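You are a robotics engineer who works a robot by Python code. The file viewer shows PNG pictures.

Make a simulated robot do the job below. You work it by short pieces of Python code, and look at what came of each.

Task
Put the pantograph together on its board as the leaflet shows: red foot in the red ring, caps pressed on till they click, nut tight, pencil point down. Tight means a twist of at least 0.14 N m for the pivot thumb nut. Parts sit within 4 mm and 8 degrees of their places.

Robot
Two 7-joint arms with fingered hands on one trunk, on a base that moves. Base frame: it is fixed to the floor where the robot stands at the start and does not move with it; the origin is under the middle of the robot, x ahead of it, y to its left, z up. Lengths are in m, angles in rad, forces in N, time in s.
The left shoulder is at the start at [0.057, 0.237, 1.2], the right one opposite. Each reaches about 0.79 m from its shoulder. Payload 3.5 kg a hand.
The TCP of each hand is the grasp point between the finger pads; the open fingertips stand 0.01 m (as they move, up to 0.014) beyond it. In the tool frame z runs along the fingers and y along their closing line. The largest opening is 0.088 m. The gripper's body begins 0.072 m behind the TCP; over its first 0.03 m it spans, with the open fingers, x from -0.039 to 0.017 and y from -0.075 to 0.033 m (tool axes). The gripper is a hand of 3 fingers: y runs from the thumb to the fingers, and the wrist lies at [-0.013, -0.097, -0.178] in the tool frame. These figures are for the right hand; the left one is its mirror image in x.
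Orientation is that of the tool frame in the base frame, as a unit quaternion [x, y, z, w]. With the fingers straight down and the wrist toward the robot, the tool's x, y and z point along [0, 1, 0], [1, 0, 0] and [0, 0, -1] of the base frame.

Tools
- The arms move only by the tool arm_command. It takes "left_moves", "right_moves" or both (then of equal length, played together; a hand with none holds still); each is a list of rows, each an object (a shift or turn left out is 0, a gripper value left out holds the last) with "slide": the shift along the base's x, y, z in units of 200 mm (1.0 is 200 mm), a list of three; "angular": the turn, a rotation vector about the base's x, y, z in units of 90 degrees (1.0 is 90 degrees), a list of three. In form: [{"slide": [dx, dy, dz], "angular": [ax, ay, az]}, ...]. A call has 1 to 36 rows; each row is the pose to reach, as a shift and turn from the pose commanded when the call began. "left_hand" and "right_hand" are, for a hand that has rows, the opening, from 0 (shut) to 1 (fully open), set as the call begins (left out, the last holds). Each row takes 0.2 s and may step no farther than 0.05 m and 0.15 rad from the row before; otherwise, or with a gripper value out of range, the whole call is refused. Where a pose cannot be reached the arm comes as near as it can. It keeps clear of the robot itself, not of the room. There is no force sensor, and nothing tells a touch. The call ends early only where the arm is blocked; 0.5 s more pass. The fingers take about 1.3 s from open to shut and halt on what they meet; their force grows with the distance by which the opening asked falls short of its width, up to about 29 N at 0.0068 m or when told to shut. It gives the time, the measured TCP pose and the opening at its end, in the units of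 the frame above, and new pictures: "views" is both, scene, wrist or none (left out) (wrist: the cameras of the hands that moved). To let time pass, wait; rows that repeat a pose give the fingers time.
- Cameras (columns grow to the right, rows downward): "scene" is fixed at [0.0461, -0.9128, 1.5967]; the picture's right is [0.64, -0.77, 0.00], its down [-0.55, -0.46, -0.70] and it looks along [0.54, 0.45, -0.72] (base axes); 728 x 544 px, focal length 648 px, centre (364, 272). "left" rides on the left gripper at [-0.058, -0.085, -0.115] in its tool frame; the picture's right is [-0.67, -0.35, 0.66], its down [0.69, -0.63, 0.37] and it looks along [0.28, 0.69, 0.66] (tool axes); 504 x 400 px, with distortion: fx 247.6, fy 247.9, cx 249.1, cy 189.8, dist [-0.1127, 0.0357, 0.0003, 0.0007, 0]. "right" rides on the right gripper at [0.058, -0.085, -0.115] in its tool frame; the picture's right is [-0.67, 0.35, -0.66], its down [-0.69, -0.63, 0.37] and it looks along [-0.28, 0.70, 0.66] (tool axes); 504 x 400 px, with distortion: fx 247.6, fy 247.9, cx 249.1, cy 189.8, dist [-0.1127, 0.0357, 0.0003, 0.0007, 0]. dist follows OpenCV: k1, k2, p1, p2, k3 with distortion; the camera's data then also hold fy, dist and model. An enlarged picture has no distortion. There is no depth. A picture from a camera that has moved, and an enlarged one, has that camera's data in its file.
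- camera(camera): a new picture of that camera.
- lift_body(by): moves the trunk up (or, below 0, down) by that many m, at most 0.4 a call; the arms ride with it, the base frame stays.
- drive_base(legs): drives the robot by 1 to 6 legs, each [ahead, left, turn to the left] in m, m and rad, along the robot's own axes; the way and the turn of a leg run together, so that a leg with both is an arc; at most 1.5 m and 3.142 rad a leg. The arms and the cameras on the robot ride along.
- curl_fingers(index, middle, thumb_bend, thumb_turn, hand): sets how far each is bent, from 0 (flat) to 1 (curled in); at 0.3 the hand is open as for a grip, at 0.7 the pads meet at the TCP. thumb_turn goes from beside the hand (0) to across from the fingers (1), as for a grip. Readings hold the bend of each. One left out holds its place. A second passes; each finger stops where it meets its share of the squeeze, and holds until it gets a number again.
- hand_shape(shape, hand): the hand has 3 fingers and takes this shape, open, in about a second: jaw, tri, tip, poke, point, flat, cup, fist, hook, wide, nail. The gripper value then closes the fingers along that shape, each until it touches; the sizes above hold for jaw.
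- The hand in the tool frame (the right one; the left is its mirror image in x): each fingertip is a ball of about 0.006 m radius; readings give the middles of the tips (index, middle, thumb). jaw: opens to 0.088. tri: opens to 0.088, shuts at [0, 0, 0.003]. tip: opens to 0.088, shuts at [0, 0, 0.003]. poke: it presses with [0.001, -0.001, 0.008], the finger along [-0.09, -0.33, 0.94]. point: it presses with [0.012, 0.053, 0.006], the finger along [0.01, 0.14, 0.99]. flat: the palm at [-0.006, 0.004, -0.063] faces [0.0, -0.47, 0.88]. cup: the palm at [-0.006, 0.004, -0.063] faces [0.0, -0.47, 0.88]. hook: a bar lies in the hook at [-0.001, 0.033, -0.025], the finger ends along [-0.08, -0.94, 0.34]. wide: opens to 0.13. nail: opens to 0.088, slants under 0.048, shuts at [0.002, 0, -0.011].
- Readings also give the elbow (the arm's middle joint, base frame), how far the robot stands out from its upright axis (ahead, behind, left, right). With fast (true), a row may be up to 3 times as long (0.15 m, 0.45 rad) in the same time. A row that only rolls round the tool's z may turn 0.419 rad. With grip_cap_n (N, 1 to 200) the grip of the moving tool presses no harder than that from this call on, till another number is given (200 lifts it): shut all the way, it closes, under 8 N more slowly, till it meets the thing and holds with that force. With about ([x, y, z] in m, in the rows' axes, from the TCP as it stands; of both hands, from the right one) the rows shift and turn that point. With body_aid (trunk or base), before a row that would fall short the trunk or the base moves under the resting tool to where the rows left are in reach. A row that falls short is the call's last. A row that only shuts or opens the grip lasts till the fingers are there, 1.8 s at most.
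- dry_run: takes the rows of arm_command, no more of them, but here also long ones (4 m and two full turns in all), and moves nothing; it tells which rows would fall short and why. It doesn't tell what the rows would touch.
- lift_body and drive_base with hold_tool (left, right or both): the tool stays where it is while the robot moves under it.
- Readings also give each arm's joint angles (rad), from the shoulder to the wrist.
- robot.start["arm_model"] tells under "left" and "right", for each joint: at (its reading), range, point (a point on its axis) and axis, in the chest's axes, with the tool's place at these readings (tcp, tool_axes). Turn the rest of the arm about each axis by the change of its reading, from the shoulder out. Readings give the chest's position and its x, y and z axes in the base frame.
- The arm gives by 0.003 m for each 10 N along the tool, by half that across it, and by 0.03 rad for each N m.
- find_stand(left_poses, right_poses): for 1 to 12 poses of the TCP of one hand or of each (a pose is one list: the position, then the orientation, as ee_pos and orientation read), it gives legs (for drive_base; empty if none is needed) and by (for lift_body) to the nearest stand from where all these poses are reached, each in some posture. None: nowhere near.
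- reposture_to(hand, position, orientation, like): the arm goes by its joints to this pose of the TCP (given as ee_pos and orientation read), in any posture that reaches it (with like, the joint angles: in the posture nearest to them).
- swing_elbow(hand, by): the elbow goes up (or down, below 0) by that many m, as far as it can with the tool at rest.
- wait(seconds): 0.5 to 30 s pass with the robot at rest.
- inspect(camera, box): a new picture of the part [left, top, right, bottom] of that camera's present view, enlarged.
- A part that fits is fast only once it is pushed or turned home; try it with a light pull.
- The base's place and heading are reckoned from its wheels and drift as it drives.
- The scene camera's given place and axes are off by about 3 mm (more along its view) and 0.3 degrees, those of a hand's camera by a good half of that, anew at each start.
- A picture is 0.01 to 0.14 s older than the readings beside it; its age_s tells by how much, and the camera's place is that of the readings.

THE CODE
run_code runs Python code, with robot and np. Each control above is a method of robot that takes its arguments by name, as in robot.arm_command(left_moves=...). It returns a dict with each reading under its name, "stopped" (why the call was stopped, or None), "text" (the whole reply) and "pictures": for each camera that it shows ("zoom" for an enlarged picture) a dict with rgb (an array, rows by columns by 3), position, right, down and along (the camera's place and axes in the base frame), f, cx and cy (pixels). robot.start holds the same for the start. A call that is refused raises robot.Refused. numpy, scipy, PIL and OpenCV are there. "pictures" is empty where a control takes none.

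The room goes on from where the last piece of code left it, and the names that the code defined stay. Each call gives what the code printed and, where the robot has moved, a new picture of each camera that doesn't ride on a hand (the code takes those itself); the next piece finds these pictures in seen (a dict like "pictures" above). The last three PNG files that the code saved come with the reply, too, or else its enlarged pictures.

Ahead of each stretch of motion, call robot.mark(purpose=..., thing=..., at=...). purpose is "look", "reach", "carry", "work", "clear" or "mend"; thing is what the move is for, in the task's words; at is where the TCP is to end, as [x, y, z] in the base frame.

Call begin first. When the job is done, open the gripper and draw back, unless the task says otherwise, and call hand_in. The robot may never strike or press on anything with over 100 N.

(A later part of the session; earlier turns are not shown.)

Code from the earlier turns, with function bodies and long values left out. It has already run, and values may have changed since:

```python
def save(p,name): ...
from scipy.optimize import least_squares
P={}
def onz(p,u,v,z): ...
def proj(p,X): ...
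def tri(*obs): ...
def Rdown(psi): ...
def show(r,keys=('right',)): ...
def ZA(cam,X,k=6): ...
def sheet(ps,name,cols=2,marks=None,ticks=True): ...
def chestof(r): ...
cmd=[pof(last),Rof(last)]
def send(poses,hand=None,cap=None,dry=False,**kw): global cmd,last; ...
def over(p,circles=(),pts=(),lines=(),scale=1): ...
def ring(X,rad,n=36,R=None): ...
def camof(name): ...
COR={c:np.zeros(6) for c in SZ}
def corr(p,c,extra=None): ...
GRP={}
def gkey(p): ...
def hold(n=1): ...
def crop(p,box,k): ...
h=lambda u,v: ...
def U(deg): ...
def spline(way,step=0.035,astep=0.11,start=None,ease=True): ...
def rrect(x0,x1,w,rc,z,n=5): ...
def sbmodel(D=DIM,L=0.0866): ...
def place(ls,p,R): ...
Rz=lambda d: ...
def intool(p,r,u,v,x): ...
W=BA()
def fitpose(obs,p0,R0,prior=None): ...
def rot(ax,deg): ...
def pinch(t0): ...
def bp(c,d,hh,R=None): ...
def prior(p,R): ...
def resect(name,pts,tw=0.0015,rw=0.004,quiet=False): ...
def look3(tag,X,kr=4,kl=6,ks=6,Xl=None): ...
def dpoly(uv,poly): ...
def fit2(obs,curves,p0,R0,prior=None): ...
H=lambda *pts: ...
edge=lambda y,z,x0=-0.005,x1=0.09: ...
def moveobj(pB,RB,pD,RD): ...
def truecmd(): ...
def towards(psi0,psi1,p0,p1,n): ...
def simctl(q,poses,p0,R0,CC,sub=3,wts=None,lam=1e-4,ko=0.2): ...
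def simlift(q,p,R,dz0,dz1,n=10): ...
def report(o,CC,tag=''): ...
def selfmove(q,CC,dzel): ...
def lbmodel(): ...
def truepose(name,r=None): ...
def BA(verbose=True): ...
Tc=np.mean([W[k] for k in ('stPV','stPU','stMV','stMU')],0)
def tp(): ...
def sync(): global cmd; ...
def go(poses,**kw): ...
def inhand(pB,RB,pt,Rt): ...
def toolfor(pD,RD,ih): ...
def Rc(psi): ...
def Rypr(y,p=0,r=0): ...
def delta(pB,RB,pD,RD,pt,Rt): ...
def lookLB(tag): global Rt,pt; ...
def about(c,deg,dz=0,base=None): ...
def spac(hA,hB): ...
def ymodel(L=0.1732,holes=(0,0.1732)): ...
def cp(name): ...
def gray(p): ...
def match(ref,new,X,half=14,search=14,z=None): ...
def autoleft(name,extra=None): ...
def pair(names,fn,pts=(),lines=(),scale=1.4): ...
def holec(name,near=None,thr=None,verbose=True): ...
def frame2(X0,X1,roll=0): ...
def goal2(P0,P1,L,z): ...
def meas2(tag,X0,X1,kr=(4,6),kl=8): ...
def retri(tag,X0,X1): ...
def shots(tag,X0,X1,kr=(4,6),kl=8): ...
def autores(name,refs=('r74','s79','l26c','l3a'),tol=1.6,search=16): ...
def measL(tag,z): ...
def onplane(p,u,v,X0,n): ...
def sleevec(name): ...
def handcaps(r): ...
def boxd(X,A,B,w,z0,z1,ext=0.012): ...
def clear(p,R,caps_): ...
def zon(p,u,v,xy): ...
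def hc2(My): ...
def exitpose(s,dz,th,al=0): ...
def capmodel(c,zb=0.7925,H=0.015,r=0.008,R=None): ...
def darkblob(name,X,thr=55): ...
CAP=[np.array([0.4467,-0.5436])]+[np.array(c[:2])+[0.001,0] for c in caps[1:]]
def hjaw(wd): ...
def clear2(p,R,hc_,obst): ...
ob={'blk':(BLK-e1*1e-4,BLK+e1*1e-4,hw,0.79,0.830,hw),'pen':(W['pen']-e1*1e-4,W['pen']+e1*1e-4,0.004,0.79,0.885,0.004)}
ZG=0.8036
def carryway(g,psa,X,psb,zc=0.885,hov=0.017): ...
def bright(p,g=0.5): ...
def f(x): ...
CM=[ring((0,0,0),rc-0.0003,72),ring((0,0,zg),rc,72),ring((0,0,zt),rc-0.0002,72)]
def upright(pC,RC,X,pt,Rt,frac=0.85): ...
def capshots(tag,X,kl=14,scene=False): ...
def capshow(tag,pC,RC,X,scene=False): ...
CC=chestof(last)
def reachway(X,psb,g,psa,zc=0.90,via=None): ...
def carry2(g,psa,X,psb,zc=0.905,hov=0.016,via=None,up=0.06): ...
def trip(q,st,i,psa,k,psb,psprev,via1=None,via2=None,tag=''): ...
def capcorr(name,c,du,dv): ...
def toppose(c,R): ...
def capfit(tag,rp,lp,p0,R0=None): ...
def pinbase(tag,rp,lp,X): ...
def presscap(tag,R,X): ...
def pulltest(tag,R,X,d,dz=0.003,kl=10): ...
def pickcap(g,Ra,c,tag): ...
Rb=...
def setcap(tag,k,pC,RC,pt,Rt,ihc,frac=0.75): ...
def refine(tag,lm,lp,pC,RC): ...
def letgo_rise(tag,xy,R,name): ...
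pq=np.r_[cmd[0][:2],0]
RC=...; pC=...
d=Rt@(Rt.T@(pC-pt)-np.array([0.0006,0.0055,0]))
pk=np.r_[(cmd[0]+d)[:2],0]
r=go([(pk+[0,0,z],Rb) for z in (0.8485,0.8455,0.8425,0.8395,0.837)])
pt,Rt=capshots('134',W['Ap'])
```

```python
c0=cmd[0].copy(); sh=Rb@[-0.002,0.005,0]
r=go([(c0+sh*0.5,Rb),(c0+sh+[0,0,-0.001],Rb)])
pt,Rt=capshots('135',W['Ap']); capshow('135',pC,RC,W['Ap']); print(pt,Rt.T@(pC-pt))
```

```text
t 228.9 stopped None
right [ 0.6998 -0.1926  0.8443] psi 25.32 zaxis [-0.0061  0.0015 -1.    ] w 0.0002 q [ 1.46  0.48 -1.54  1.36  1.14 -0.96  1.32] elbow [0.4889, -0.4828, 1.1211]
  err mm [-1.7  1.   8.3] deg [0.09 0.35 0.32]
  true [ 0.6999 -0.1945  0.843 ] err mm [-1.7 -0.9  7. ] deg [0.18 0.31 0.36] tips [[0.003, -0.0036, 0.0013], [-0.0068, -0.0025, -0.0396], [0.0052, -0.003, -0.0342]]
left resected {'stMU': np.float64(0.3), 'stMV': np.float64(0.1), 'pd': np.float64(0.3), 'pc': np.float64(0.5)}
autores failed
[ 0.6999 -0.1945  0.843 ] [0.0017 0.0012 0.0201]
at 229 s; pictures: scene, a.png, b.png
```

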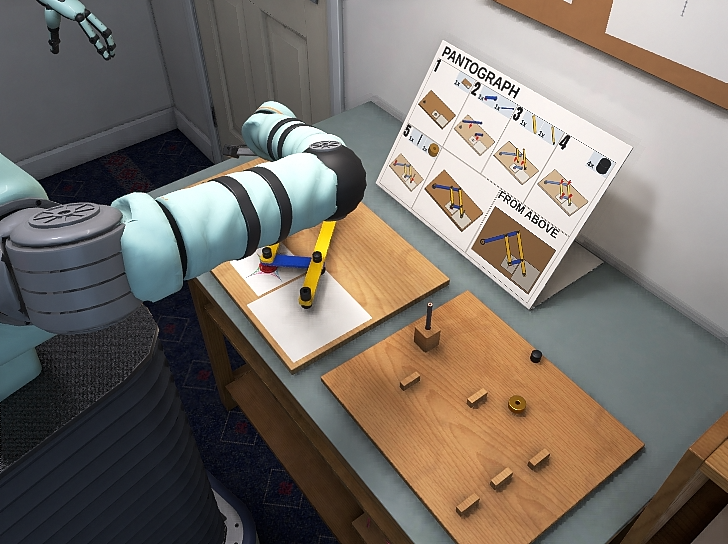

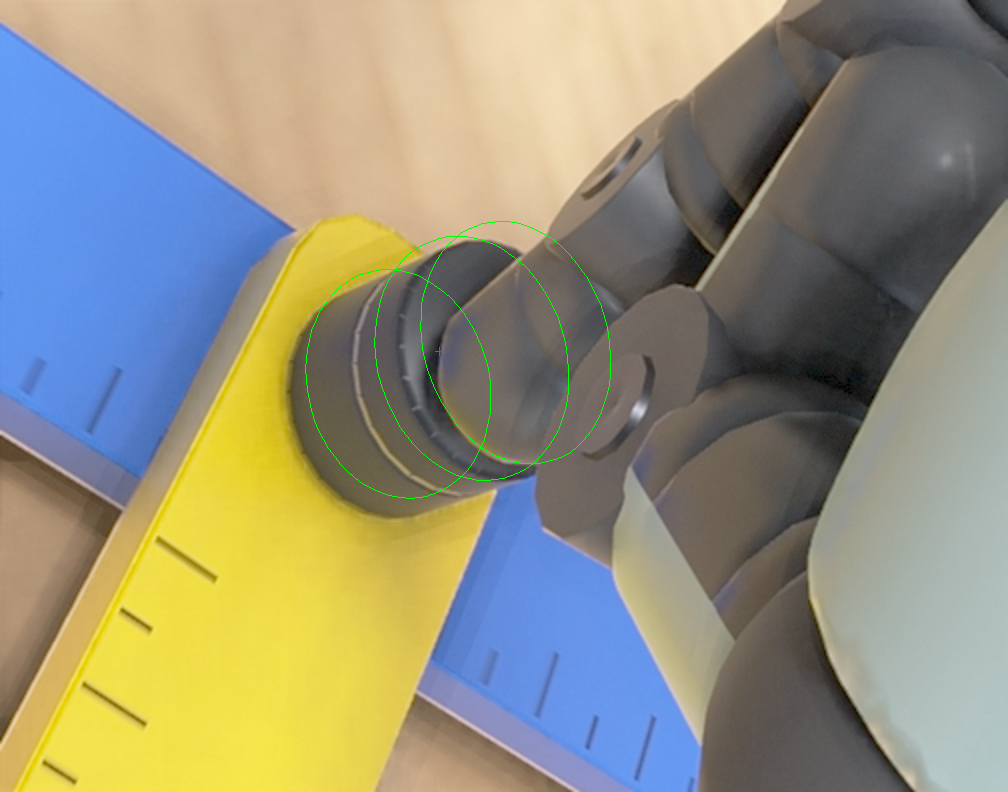

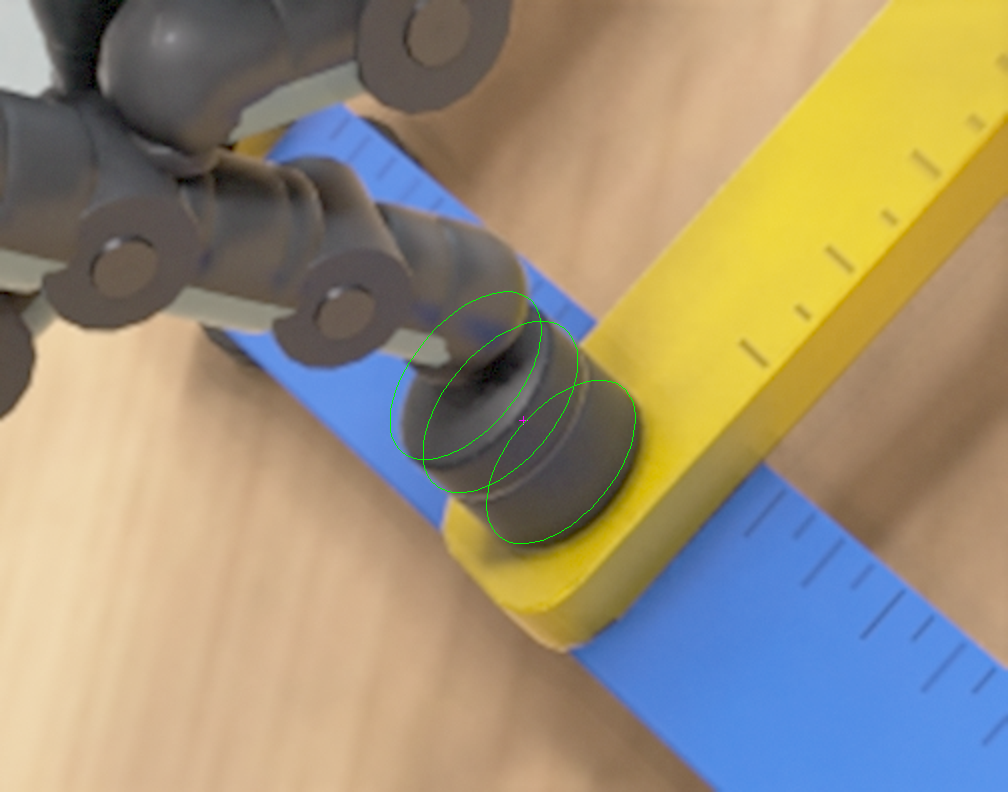

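```python
pC=np.array([0.7001,-0.1912,0.822]); pq=toppose(pC,Rb)
r=go([(cmd[0]+[0,0,0.008],Rb),(pq+[0,0,0.8525],Rb)])
r=robot.hand_shape(shape='jaw',hand='right'); last=r
pt,Rt=capshots('136',W['Ap']); capshow('136',pC,np.eye(3),W['Ap']); print(pt,Rt.T@(pC-pt),r['right_grip_width'])
```

```text
t 229.7 stopped None
right [ 0.6979 -0.1906  0.8539] psi 25.16 zaxis [-0.0049 -0.004  -1.    ] w 0.0002 q [ 1.48  0.49 -1.53  1.4   1.15 -1.    1.34] elbow [0.4908, -0.4875, 1.127]
  err mm [-1.1 -1.1  1.4] deg [-0.23  0.28  0.16]
  true [ 0.699  -0.1909  0.8544] err mm [-0.  -1.4  1.9] deg [-0.16  0.29  0.21] tips [[0.0023, 0.0019, 0.0024], [-0.0068, -0.0025, -0.0396], [0.0052, -0.003, -0.0342]]
left resected {'stMU': np.float64(0.2), 'stMV': np.float64(0.3), 'pd': np.float64(0.4), 'pc': np.float64(0.4)}
autores failed
[ 0.699  -0.189   0.8538] [-0.0025  0.0002  0.0318] 0.0789
at 231 s; pictures: scene, a.png, b.png
```

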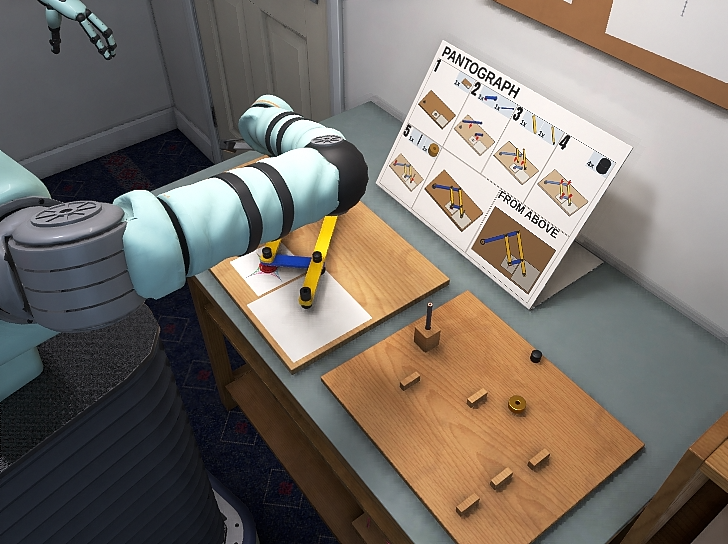

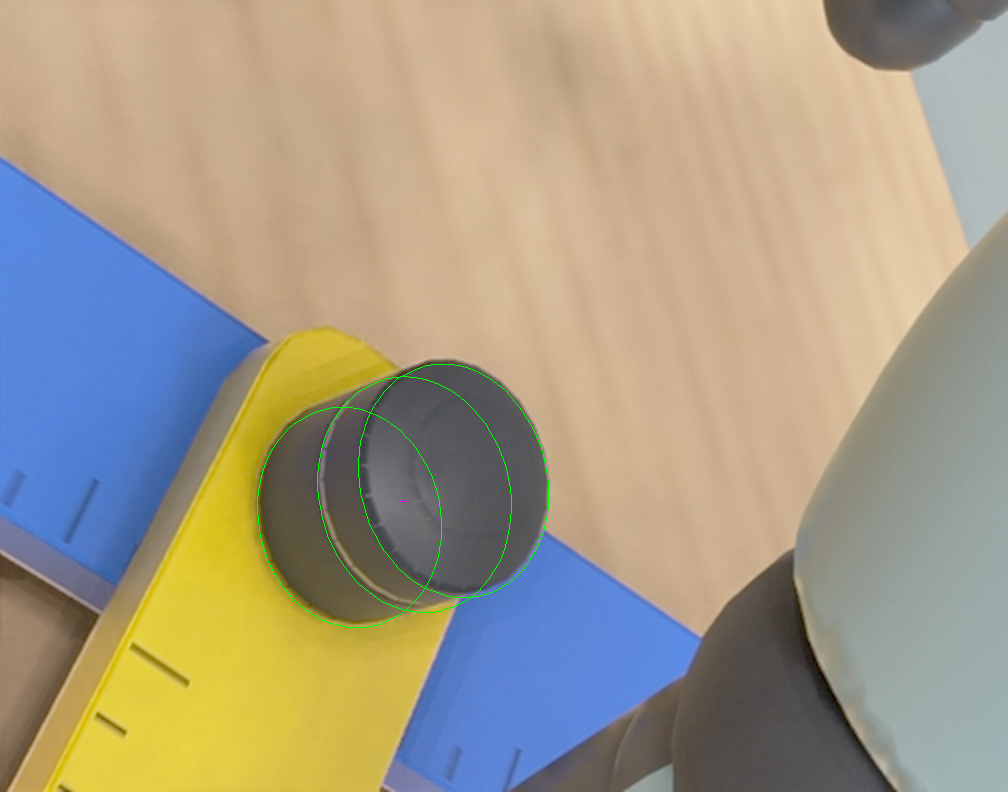

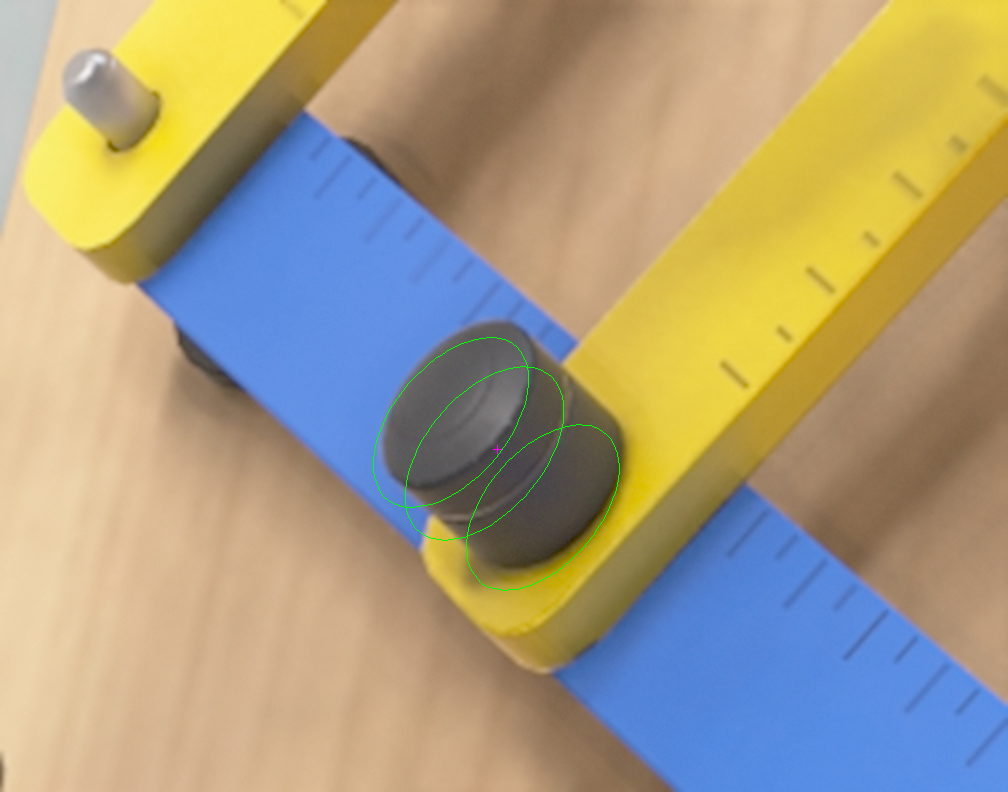

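```python
r=go([(pq+[0,0,z],Rb) for z in (0.850,0.845,0.839,0.8328)],hand=0.3)
pt,Rt=tp(); e=Rt.T@(np.array([0.6997,-0.1917,0.822])-pt); print(e)
d=Rt@np.array([e[0]+0.002,e[1],0])*0.6
c0=pulltest('137',Rb,W['Ap'],d,dz=0.0028,kl=8)
```

```text
t 232.1 stopped None
right [ 0.698  -0.1901  0.8328] psi 25.16 zaxis [-0.0072 -0.0002 -1.    ] w 0.0283 q [ 1.44  0.47 -1.54  1.36  1.1  -0.97  1.34] elbow [0.4926, -0.4836, 1.1121]
  err mm [-1.  -0.6  0. ] deg [-0.01  0.41  0.16]
  true [ 0.6985 -0.1897  0.8333] err mm [-0.4 -0.2  0.5] deg [-0.01  0.21  0.24] tips [[0.0044, 0.019, 0.0029], [-0.0088, 0.0197, 0.0029], [0.0007, -0.0218, 0.0032]]
[-0.0023  0.0002  0.0113]
t 233.8 stopped None
right [ 0.6973 -0.1901  0.8307] psi 25.16 zaxis [-0.0072 -0.0002 -1.    ] w 0.0092 q [ 1.44  0.47 -1.54  1.35  1.11 -0.96  1.33] elbow [0.49, -0.4809, 1.1111]
  err mm [-1.9 -0.5 -2.1] deg [-0.01  0.41  0.16]
  true [ 0.7003 -0.1903  0.8324] err mm [ 1.1 -0.6 -0.4] deg [-0.05  0.32  0.36] tips [[0.0053, 0.0086, 0.0036], [-0.0098, 0.0101, 0.003], [-0.0007, -0.0125, 0.0015]]
t 234.4 stopped None
right [ 0.6979 -0.1906  0.8357] psi 25.16 zaxis [-0.0072 -0.0002 -1.    ] w 0.0093 q [ 1.44  0.47 -1.54  1.36  1.11 -0.97  1.34] elbow [0.4886, -0.4832, 1.1135]
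  err mm [-1.3 -1.   0.1] deg [-0.01  0.41  0.16]
  true [ 0.6988 -0.1899  0.8352] err mm [-0.4 -0.3 -0.4] deg [-0.12  0.32  0.22] tips [[0.0053, 0.0086, 0.0036], [-0.0098, 0.0101, 0.003], [-0.0007, -0.0125, 0.0015]]
a.png tile 504 396
at 234 s; pictures: scene, a.png
```

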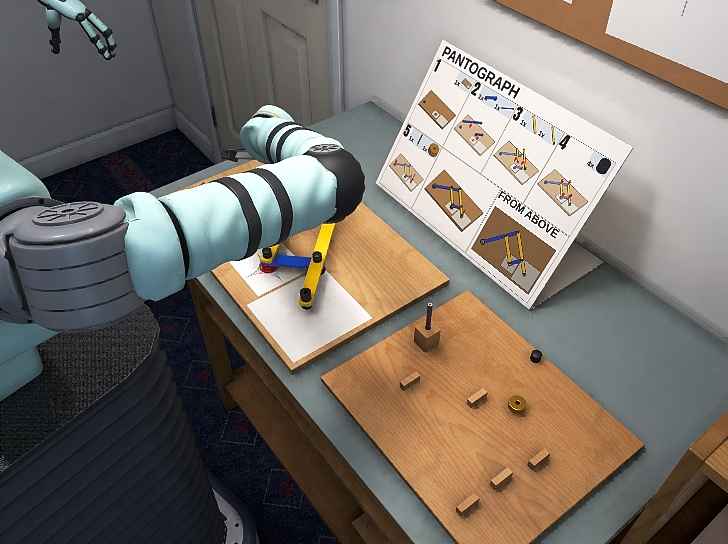

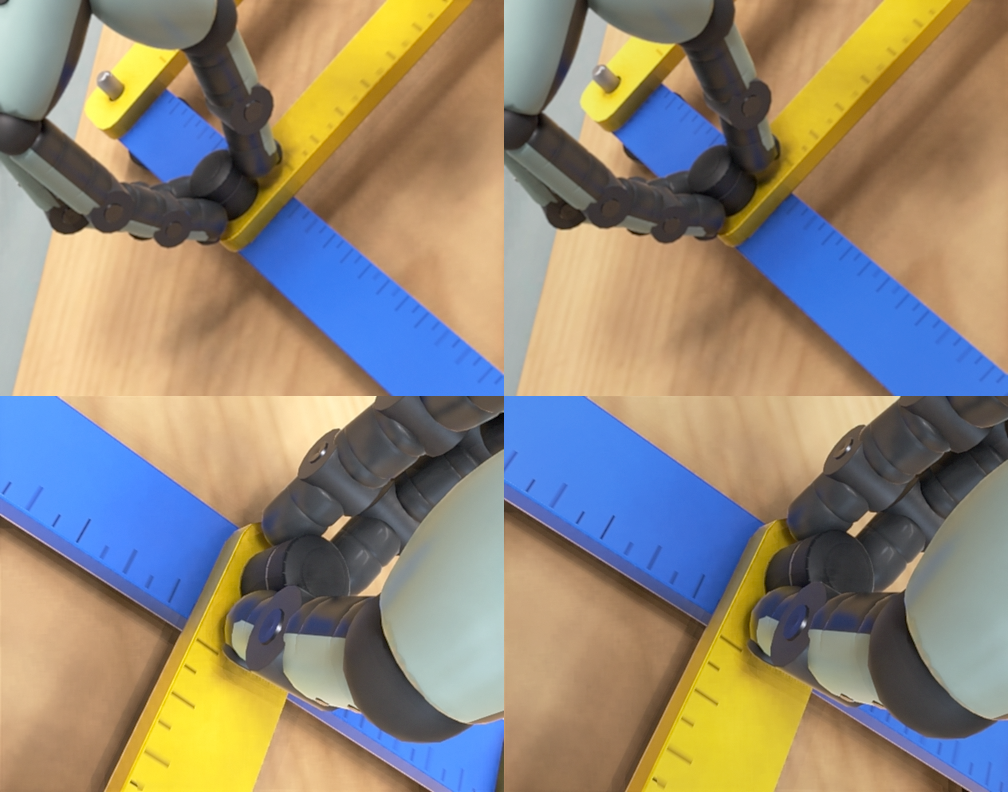

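```python
go([(c0+[0,0,-0.0002],Rb)])
robot.mark(purpose='clear',thing='third cap',at=[float(cmd[0][0]),float(cmd[0][1]),0.858])
r=go(hold(1),hand=0.35,cap=200)
psa=12; Ra=Rdown(psa); g=np.r_[CAP[3]+[0.0005,0],ZG-0.0005]+Ra@[0.002,0,0]+[0.0005,0.001,0]
way=[(np.r_[cmd[0][:2],0.862],Rb,0.018),((0.695,-0.45,0.895),Rdown(18)),(g+[0.003,0.03,0.07],Ra),(g+[0,0,0.022],Ra,0.02)]
ps=spline(way,step=0.042); cl=[clear2(p_,R_,hjaw(0.03),ob) for p_,R_ in ps]; print({o_:min(c[o_] for c in cl) for o_ in ob})
report(simctl(np.array(last['right_joint angles']),ps,cmd[0],cmd[1],chestof(last)),CC)
t=send(ps,dry=True)
if 'every row' in t and min(c['pen'][0] for c in cl)>10 and r['right_grip_width']>0.02:
    robot.mark(purpose='reach',thing='fourth cap',at=[float(v) for v in g])
    r=go(ps)
    P['r138']=ZA('right',np.r_[CAP[3],0.81],3)
    save(over(cp('r138'),lines=place(CM,np.r_[CAP[3],0.7925],np.eye(3)),scale=2),'a.png')
    P['l138']=ZA('left',Tc,6); autoleft('l138'); P['l138B']=ZA('left',W['Bp'],16); P['s138B']=ZA('scene',W['Bp'],16)
    sheet([over(cp(n),pts=[W['Bp']]) for n in ('s138B','l138B')],'b.png')
    P['s138T']=ZA('scene',Tc+[0.06,0.06,0.01],3); save(over(P['s138T'],scale=2),'c.png')
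```

```text
t 235.1 stopped None
right [ 0.698  -0.1912  0.8332] psi 25.16 zaxis [-0.0072 -0.0002 -1.    ] w 0.011 q [ 1.44  0.47 -1.54  1.35  1.11 -0.97  1.33] elbow [0.4903, -0.4854, 1.1145]
  err mm [-1.2 -1.6  0.6] deg [-0.01  0.41  0.16]
  true [ 0.6978 -0.1901  0.8331] err mm [-1.4 -0.5  0.5] deg [-0.07  0.36  0.3 ] tips [[0.0053, 0.0086, 0.0036], [-0.0098, 0.0101, 0.003], [0.0004, -0.0127, 0.0022]]
t 236.5 stopped None
right [ 0.6989 -0.1913  0.8329] psi 25.16 zaxis [-0.0072 -0.0002 -1.    ] w 0.0278 q [ 1.44  0.47 -1.54  1.35  1.11 -0.97  1.33] elbow [0.4903, -0.4854, 1.1145]
  err mm [-0.3 -1.7  0.3] deg [-0.01  0.41  0.16]
  true [ 0.6981 -0.1907  0.8334] err mm [-1.1 -1.   0.8] deg [-0.08  0.34  0.29] tips [[0.0054, 0.0207, 0.004], [-0.0098, 0.0208, 0.0031], [-0.0003, -0.0218, 0.0028]]
{'blk': (73.9, 'th1'), 'pen': (55.8, 'th2')}
 end [ 0.95  1.38 -1.33  1.16  2.27 -0.53 -0.42] maxerr 0.000 minmarg [1.47 0.89 1.   0.76 0.59 1.82 1.62] maxstep 0.23 elbow z min 1.12
19 every row is in reach
right fingertips at the last pose, as now bent (base frame): [[0.692, -0.722, 0.821], [0.695, -0.737, 0.823], [0.651, -0.736, 0.823]]
t 241.5 stopped None
right [ 0.6738 -0.733   0.8247] psi 12.02 zaxis [-0.0013 -0.0016 -1.    ] w 0.029 q [ 0.94  1.37 -1.3   1.16  2.24 -0.53 -0.4 ] elbow [0.3283, -0.7238, 1.1407]
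  err mm [ 0.8 -2.6 -0.4] deg [-0.09  0.07  0.02]
  true [ 0.6731 -0.732   0.8245] err mm [ 0.1 -1.7 -0.6] deg [-0.08  0.02  0.04] tips [[0.0054, 0.0207, 0.004], [-0.0096, 0.0203, 0.0033], [-0.0003, -0.0218, 0.0028]]
left resected {'stPV': np.float64(0.3), 'stMU': np.float64(0.6), 'stMV': np.float64(0.4), 'pd': np.float64(0.1), 'pc': np.float64(0.3)}
b.png tile 728 544
at 241 s; pictures: scene, a.png, b.png, c.png
```

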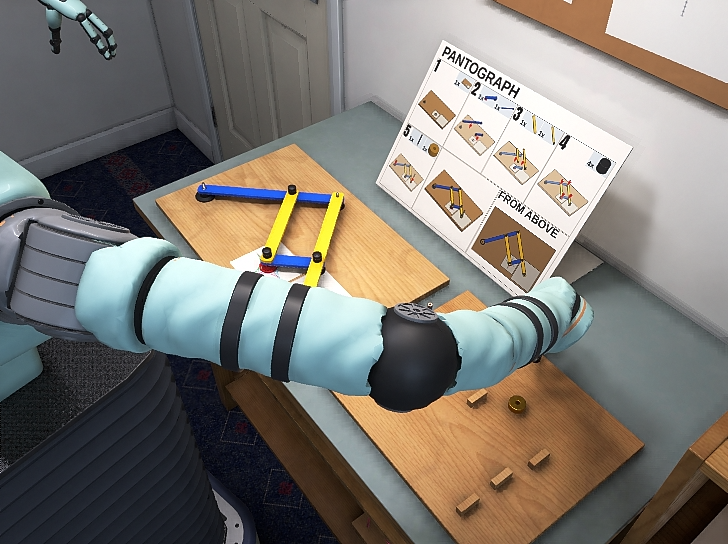

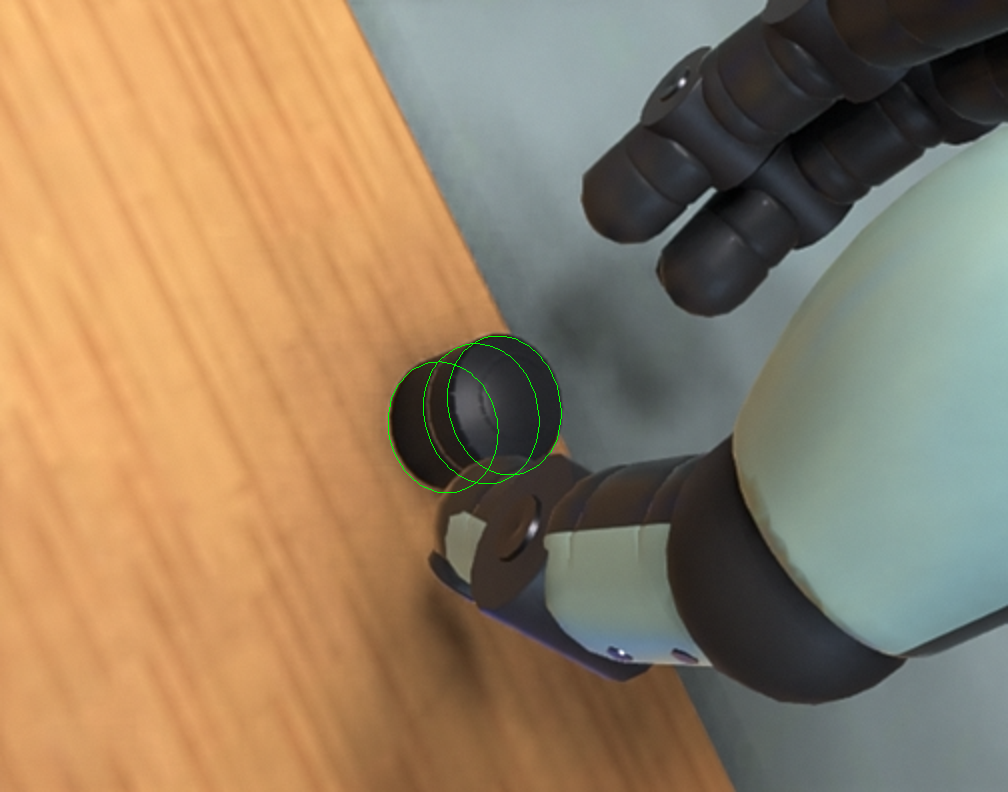

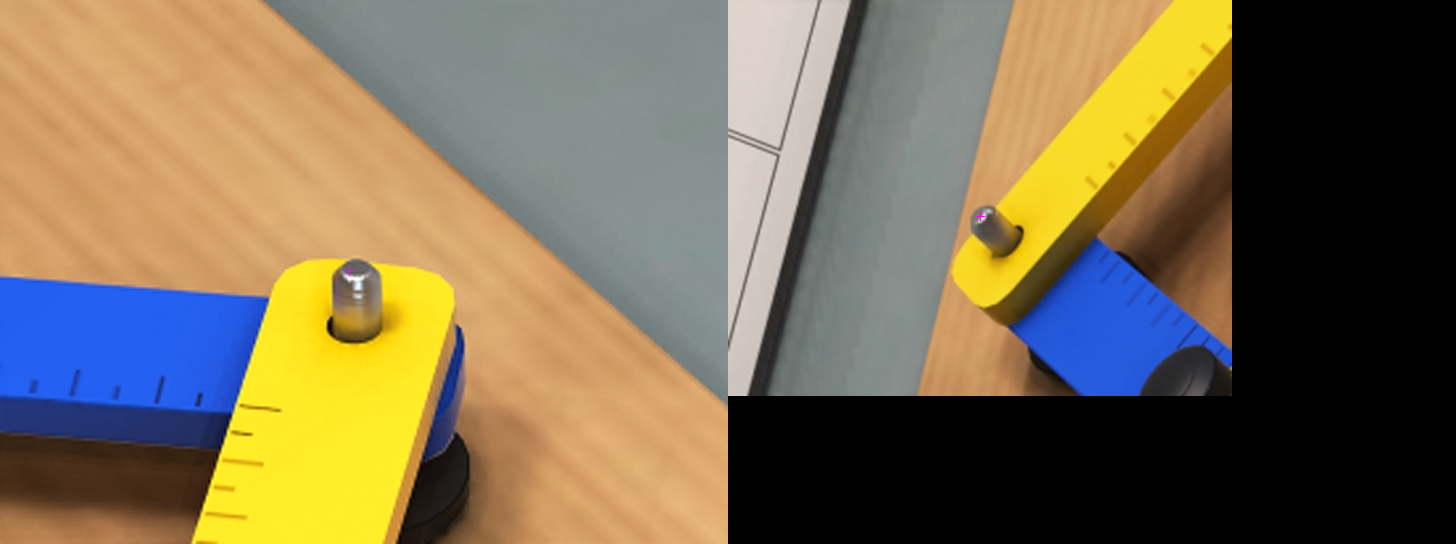

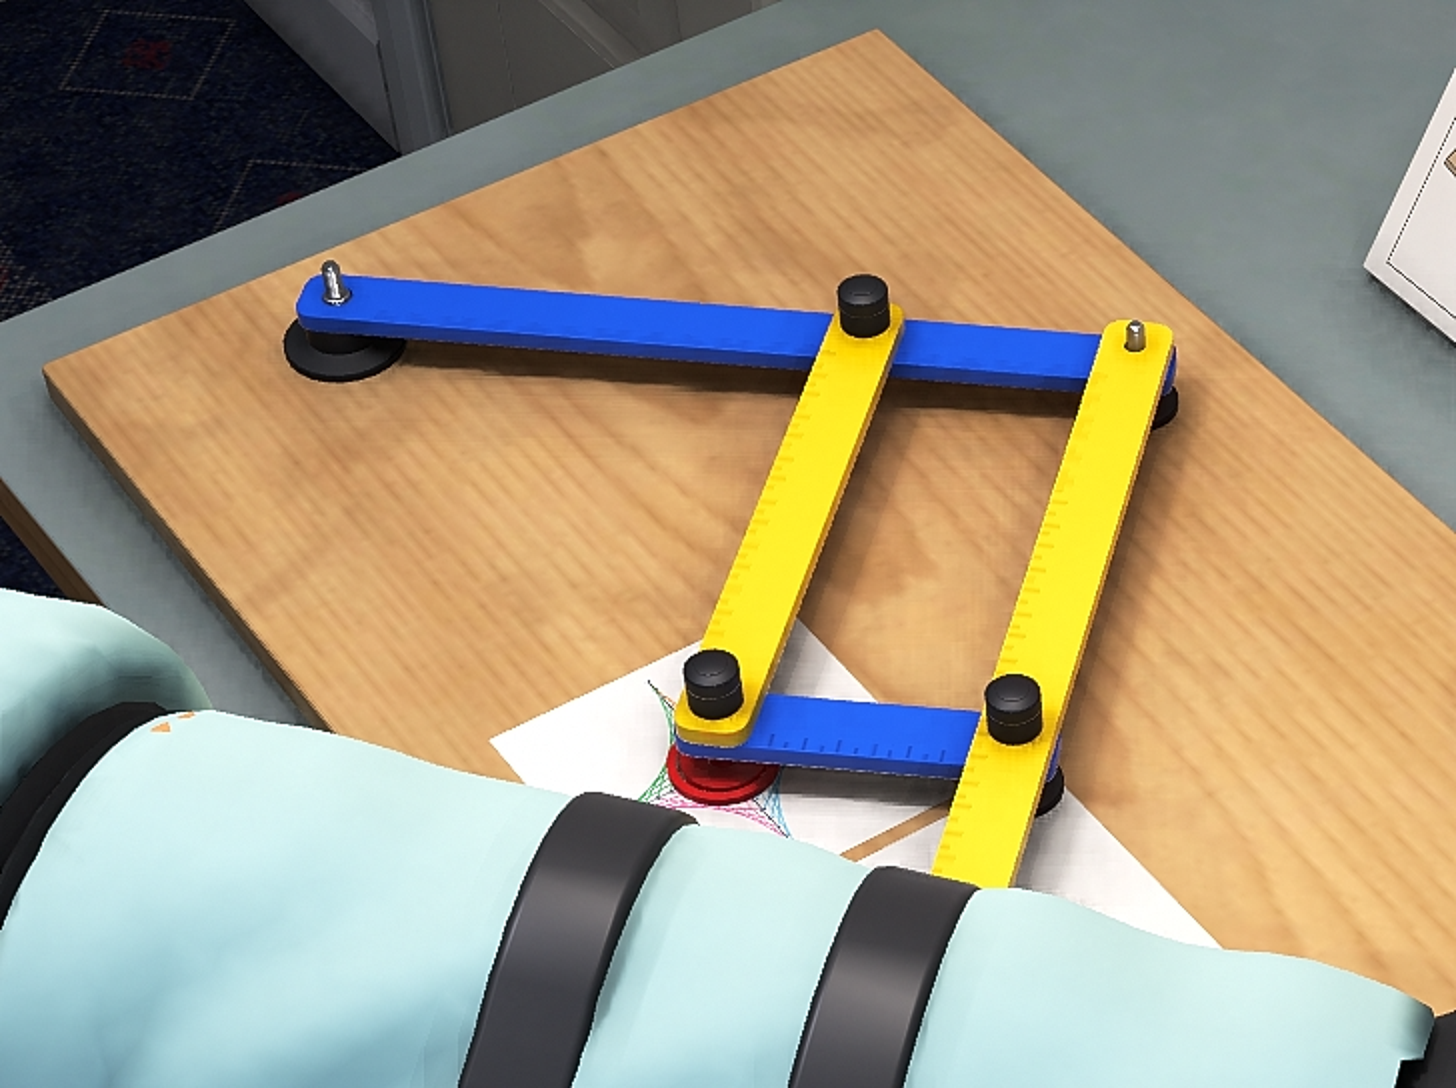

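```python
t=tri((cp('s138B'),356,268),(cp('l138B'),982-728,214)); print(t); W['Bp']=np.r_[t[0][:2],0.8298]
g=g+[-0.0003,0.0005,0.0004]
if pickcap(g,Ra,CAP[3]+[0.0003,0],'139'):
    psb=25; Rb=Rdown(psb); XT=W['Bp']+Rb@[0.002,0,0]
    way=[(g+[0,0,0.035],Ra,0.015),((0.685,-0.67,0.885),Ra),((0.715,-0.48,0.90),Rdown(18)),(XT+[-0.003,-0.025,0.045],Rdown(psb-1)),(XT+[0,0,0.0155],Rb,0.02)]
    ps=spline(way,step=0.04); cl=[clear2(p_,R_,hjaw(0.016),ob) for p_,R_ in ps]; print({o_:min(c[o_] for c in cl) for o_ in ob})
    t=send(ps,dry=True)
    if 'every row' in t and min(c['pen'][0] for c in cl)>10:
        robot.mark(purpose='carry',thing='fourth cap',at=[float(XT[0]),float(XT[1]),0.835])
        r=go(ps)
        pt,Rt=capshots('140',W['Bp']+[0,0,0.006]); pC,RC=pt+Rt@[-0.002,0,0.011],np.eye(3); capshow('140',pC,RC,W['Bp'])
```

```text
(array([ 0.7468, -0.2643,  0.8299]), [0.0005, 0.0005])
t 242.5 stopped None
right [ 0.6721 -0.7303  0.8051] psi 12.02 zaxis [-0.0013 -0.0016 -1.    ] w 0.029 q [ 0.9   1.33 -1.28  1.12  2.25 -0.51 -0.44] elbow [0.3309, -0.7178, 1.1241]
  err mm [-0.6 -0.4  1.6] deg [-0.09  0.07  0.02]
  true [ 0.6732 -0.7307  0.8059] err mm [ 0.5 -0.8  2.4] deg [-0.09  0.03  0.2 ] tips [[0.0054, 0.0207, 0.004], [-0.0096, 0.0203, 0.0033], [-0.0003, -0.0218, 0.0028]]
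c.png tile 504 396
at 242 s; pictures: scene, c.png
```

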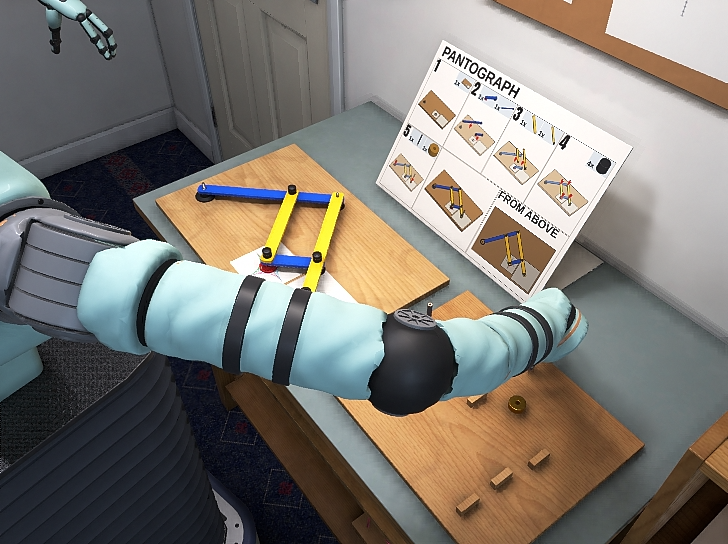

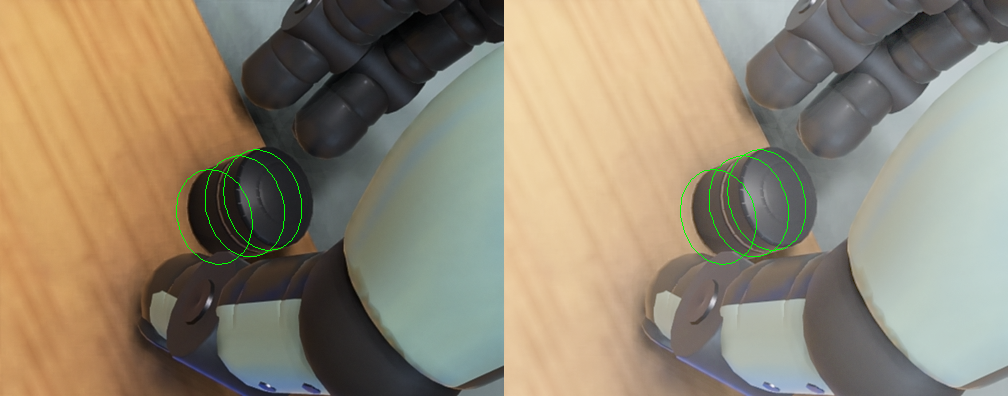

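```python
r=go(hold(1),hand=0.0,cap=7)
P['r139c']=ZA('right',np.r_[CAP[3],0.802],4); save(bright(P['r139c']),'c.png')
if 0.007<r['right_grip_width']<0.013:
    psb=25; Rb=Rdown(psb); XT=W['Bp']+Rb@[0.002,0,0]
    way=[(g+[0,0,0.035],Ra,0.015),((0.685,-0.67,0.885),Ra),((0.715,-0.48,0.90),Rdown(18)),(XT+[-0.003,-0.025,0.045],Rdown(psb-1)),(XT+[0,0,0.0155],Rb,0.02)]
    ps=spline(way,step=0.04); cl=[clear2(p_,R_,hjaw(0.016),ob) for p_,R_ in ps]; print({o_:min(c[o_] for c in cl) for o_ in ob})
    t=send(ps,dry=True)
    if 'every row' in t and min(c['pen'][0] for c in cl)>10:
        robot.mark(purpose='carry',thing='fourth cap',at=[float(XT[0]),float(XT[1]),0.835])
        r=go(ps)
        pt,Rt=capshots('140',W['Bp']+[0,0,0.006]); pC,RC=pt+Rt@[-0.002,0,0.011],np.eye(3); capshow('140',pC,RC,W['Bp'])
```

```text
t 243.8 stopped None
right [ 0.6722 -0.7304  0.8054] psi 12.02 zaxis [-0.0013 -0.0016 -1.    ] w 0.0091 q [ 0.9   1.33 -1.28  1.12  2.25 -0.51 -0.44] elbow [0.3309, -0.7178, 1.1241]
  err mm [-0.5 -0.5  1.9] deg [-0.09  0.07  0.02]
  true [ 0.6733 -0.7309  0.8062] err mm [ 0.6 -1.   2.7] deg [-0.12  0.01  0.18] tips [[0.0051, 0.0069, 0.0041], [-0.0094, 0.0112, 0.0032], [-0.0003, -0.0122, 0.0023]]
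{'blk': (92.1, 'th1'), 'pen': (73.4, 'th3')}
16 every row is in reach
right fingertips at the last pose, as now bent (base frame): [[0.749, -0.256, 0.843], [0.759, -0.267, 0.843], [0.734, -0.268, 0.844]]
t 248.2 stopped None
right [ 0.7453 -0.2659  0.8462] psi 25.07 zaxis [-0.0021 -0.0034 -1.    ] w 0.0073 q [ 1.49  0.61 -1.61  1.28  1.27 -0.78  1.07] elbow [0.4873, -0.5199, 1.1356]
  err mm [-0.6 -3.4  0.9] deg [-0.19  0.12  0.07]
  true [ 0.7469 -0.264   0.8471] err mm [ 0.9 -1.4  1.8] deg [-0.06  0.18  0.09] tips [[0.0044, 0.0048, 0.0035], [-0.0094, 0.0112, 0.0032], [0.0003, -0.0115, 0.0011]]
left resected {'stPV': np.float64(0.3), 'stMU': np.float64(0.2), 'stMV': np.float64(0.1), 'pd': np.float64(0.2), 'pc': np.float64(0.4)}
autores failed
at 248 s; pictures: scene, c.png, a.png, b.png
```

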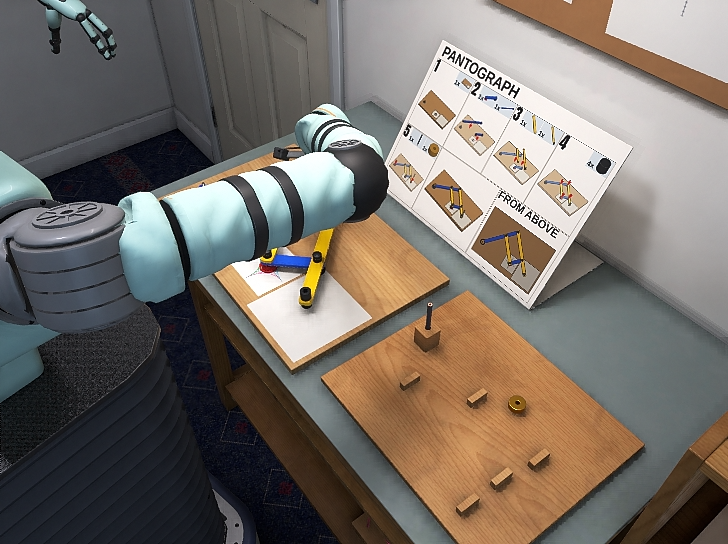

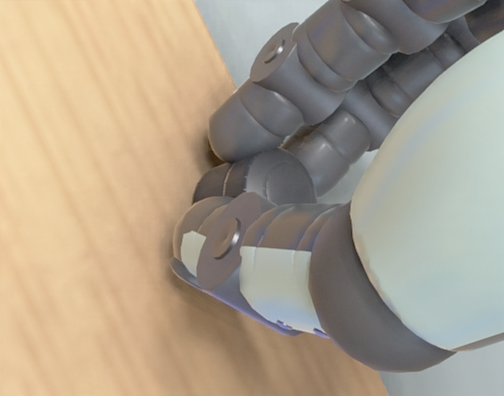

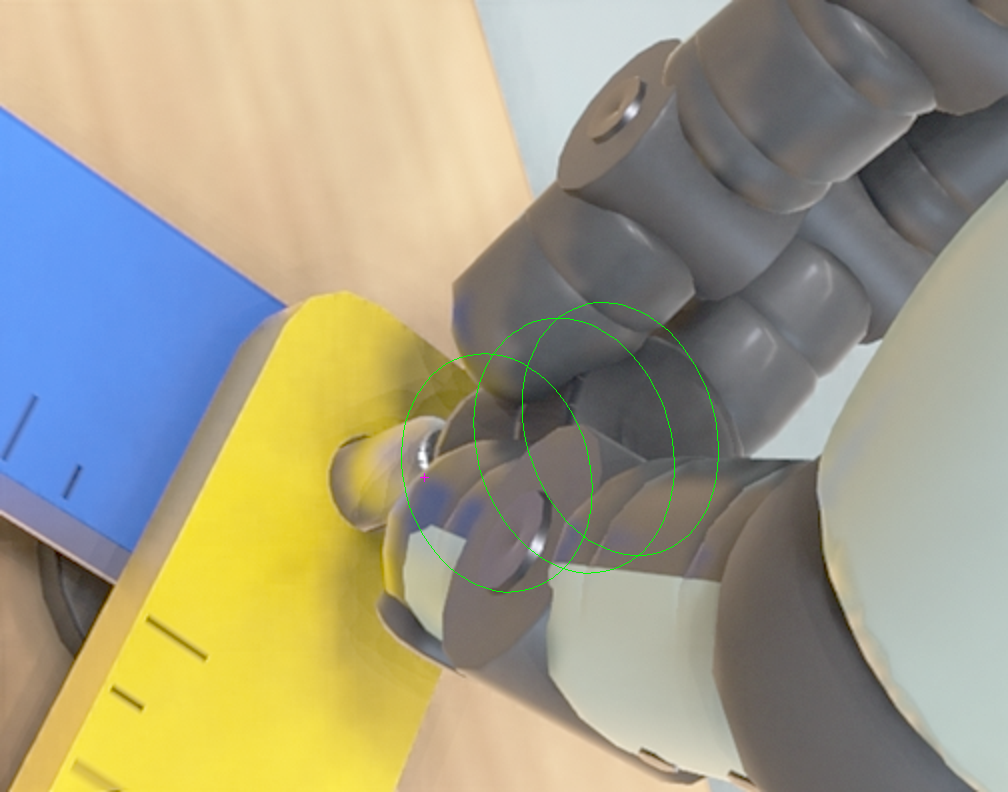

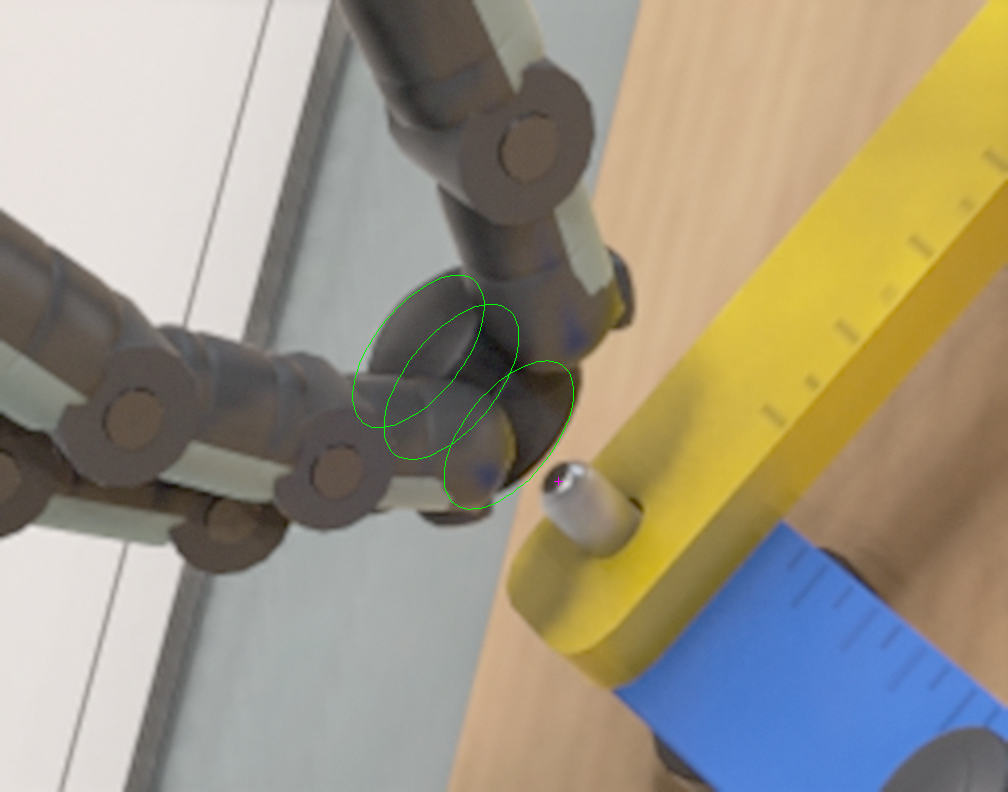

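```python
def refpin(tag,X,basepts,top=None):
    pr=cp('r'+tag+'c')
    def f(x):
        q=dict(pr,position=pr['position']+x); rg=proj(q,ring(np.r_[X[:2],0.8217],0.003)); res=[[dpoly(np.array(uv),rg) for uv in H(*basepts)],x/0.0007]
        if top is not None: res.append(proj(q,X)-np.array(h(*top)))
        return np.concatenate(res)
    s=least_squares(f,np.zeros(3),x_scale=1e-3); print('cam shift',s.x*1000,s.fun.round(1))
    c=COR['right']; M=np.array([pr['right'],pr['down'],pr['along']]).T; GRP[gkey(P['r'+tag+'c'])]=np.r_[M.T@s.x,0,0,0]
print('pin from left',onz(cp('l140c'),*h(562,479),0.8298),W['Bp'])
refpin('140',W['Bp'],[(329,483),(336,452),(340,515),(362,529)],top=(440,452))
pt,Rt=truepose('r140c')
pC,RC=capfit('140',[[(439,452),(450,420),(475,393)],[(516,435),(520,410)],[(570,420),(574,395),(583,378),(655,337),(700,365),(730,410),(742,452)]],
   [[(580,385),(568,425),(540,462),(510,483)],[],[(455,268),(420,283),(385,320),(370,365),(482,310),(470,350),(448,378)]],pC)
print('tilt',np.degrees(RC[:2,2]),'off',(pC-W['Bp'])*1000); ihc=inhand(pC,RC,pt,Rt)
Lq=place(CM,pC,RC)+[ring(W['Bp']-[0,0,0.0081],0.003)]
save(over(bright(cp('r140c')),lines=Lq,scale=2),'a.png');save(over(bright(cp('l140c')),lines=Lq,scale=2),'b.png')
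```

```text
pin from left [ 0.7464 -0.2644  0.8298] [ 0.7468 -0.2643  0.8298]
cam shift [-0.5527 -0.9473 -1.1324] [ 0.6  0.9  1.7  1.8 -0.8 -1.4 -1.6 -3.   2.8]
res [-0.4  0.5  0.6 -0.3  0.5 -1.5 -0.7 -1.4  1.5  0.8  0.4 -0.4  1.5  1.8  0.7 -1.7  0.6  1.9  1.6 -2.8  0.2  2.4  1.6]
pose [ 0.7489 -0.2696  0.8338] yaw,pitch,roll [4.93 2.54 2.53]
tilt [ 2.7435 -2.3069] off [ 2.1714 -5.2294  3.9592]
in hand: origin [-0.0053  0.0005  0.0122] x axis [-0.3443  0.938   0.0411] z axis [-0.0565  0.023  -0.9981]
at 248 s; pictures: a.png, b.png
```

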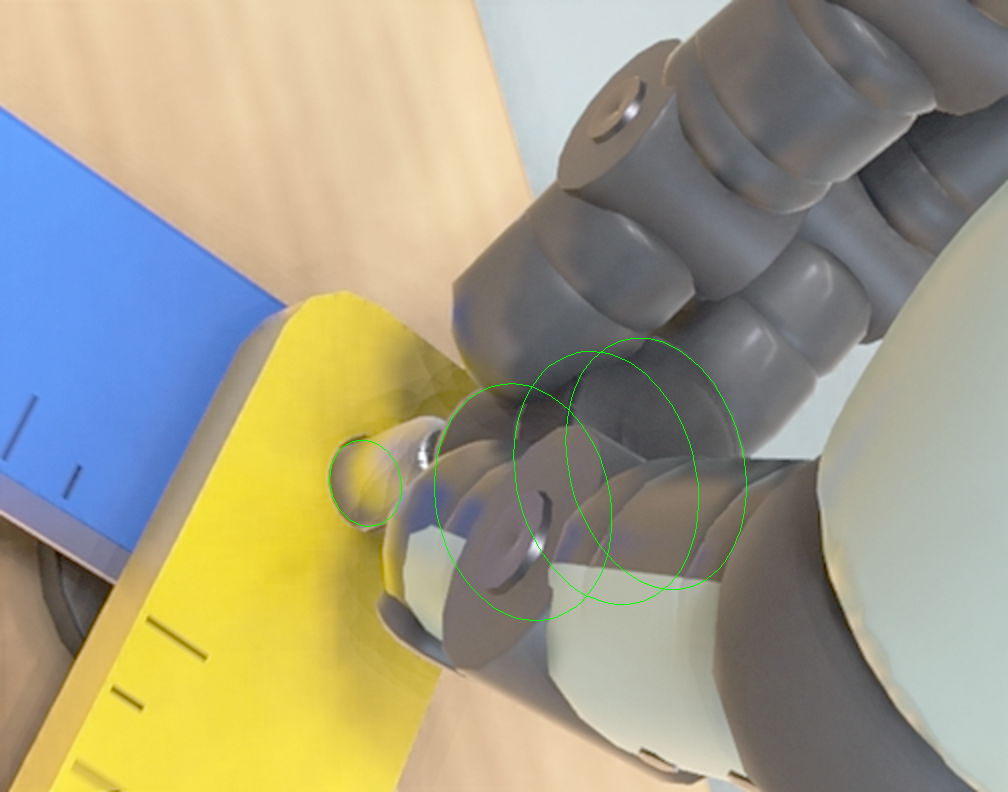

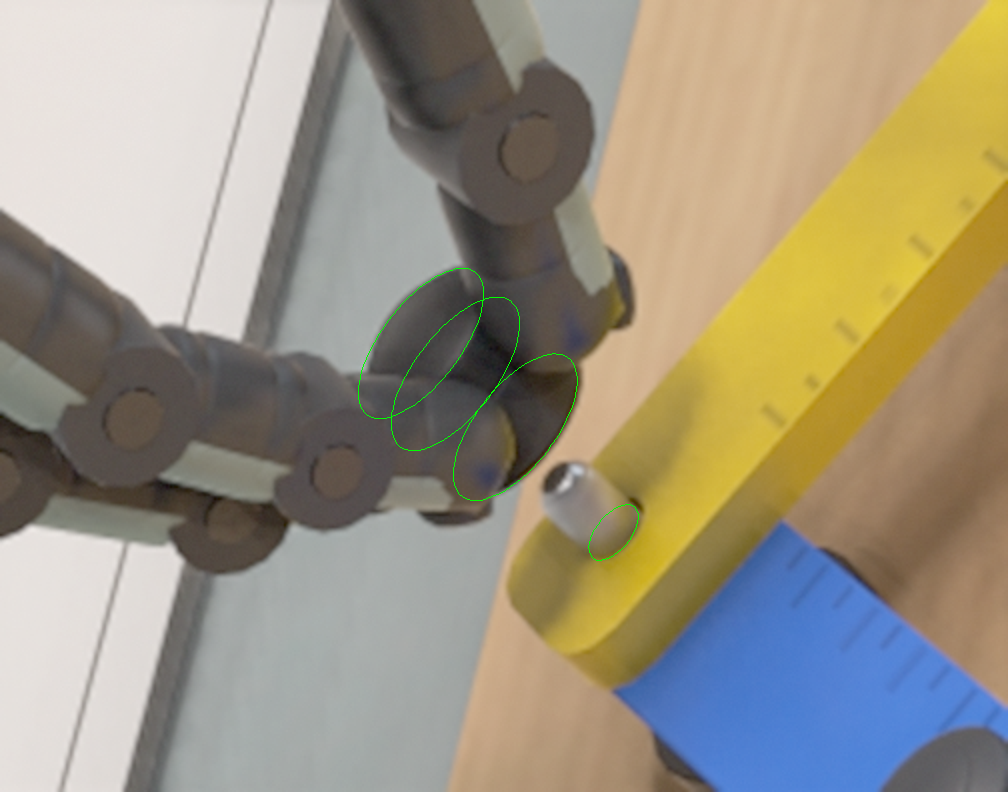

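```python
p0_=cp('r140c'); LM=[onz(p0_,*h(207,658),0.8217),onz(p0_,*h(143,708),0.8217),onz(p0_,*h(148,619),0.8217),onz(p0_,*h(65,497),0.8157)]
r=go([(cmd[0]+[-0.0012,0.0023,0],Rb),(cmd[0]+[-0.0022,0.0045,-0.001],Rb)])
pt,Rt=capshots('141',W['Bp']); pC,RC=pt+Rt@ihc[0],Rt@ihc[1]; print('pred off',(pC-W['Bp'])*1000)
Lq=place(CM,pC,RC)+[ring(W['Bp']-[0,0,0.0081],0.003)]
save(over(bright(cp('r141c')),lines=Lq,pts=LM,scale=2),'a.png');save(over(bright(cp('l141c')),lines=Lq,scale=2),'b.png')
```

```text
t 249.0 stopped None
right [ 0.7438 -0.2596  0.8458] psi 25.07 zaxis [-0.0021 -0.0034 -1.    ] w 0.0073 q [ 1.49  0.6  -1.61  1.28  1.26 -0.79  1.08] elbow [0.4905, -0.5169, 1.1358]
  err mm [ 0.1 -1.6  1.5] deg [-0.19  0.12  0.07]
  true [ 0.7452 -0.2608  0.8449] err mm [ 1.5 -2.8  0.6] deg [-0.2   0.1   0.06] tips [[0.0044, 0.0048, 0.0035], [-0.0094, 0.0112, 0.0032], [0.0003, -0.0115, 0.0011]]
left resected {'stPV': np.float64(0.1), 'stMU': np.float64(0.2), 'stMV': np.float64(0.1), 'pd': np.float64(0.1), 'pc': np.float64(0.1)}
autores failed
pred off [ 1.0955 -1.138   2.8892]
at 249 s; pictures: scene, a.png, b.png
```

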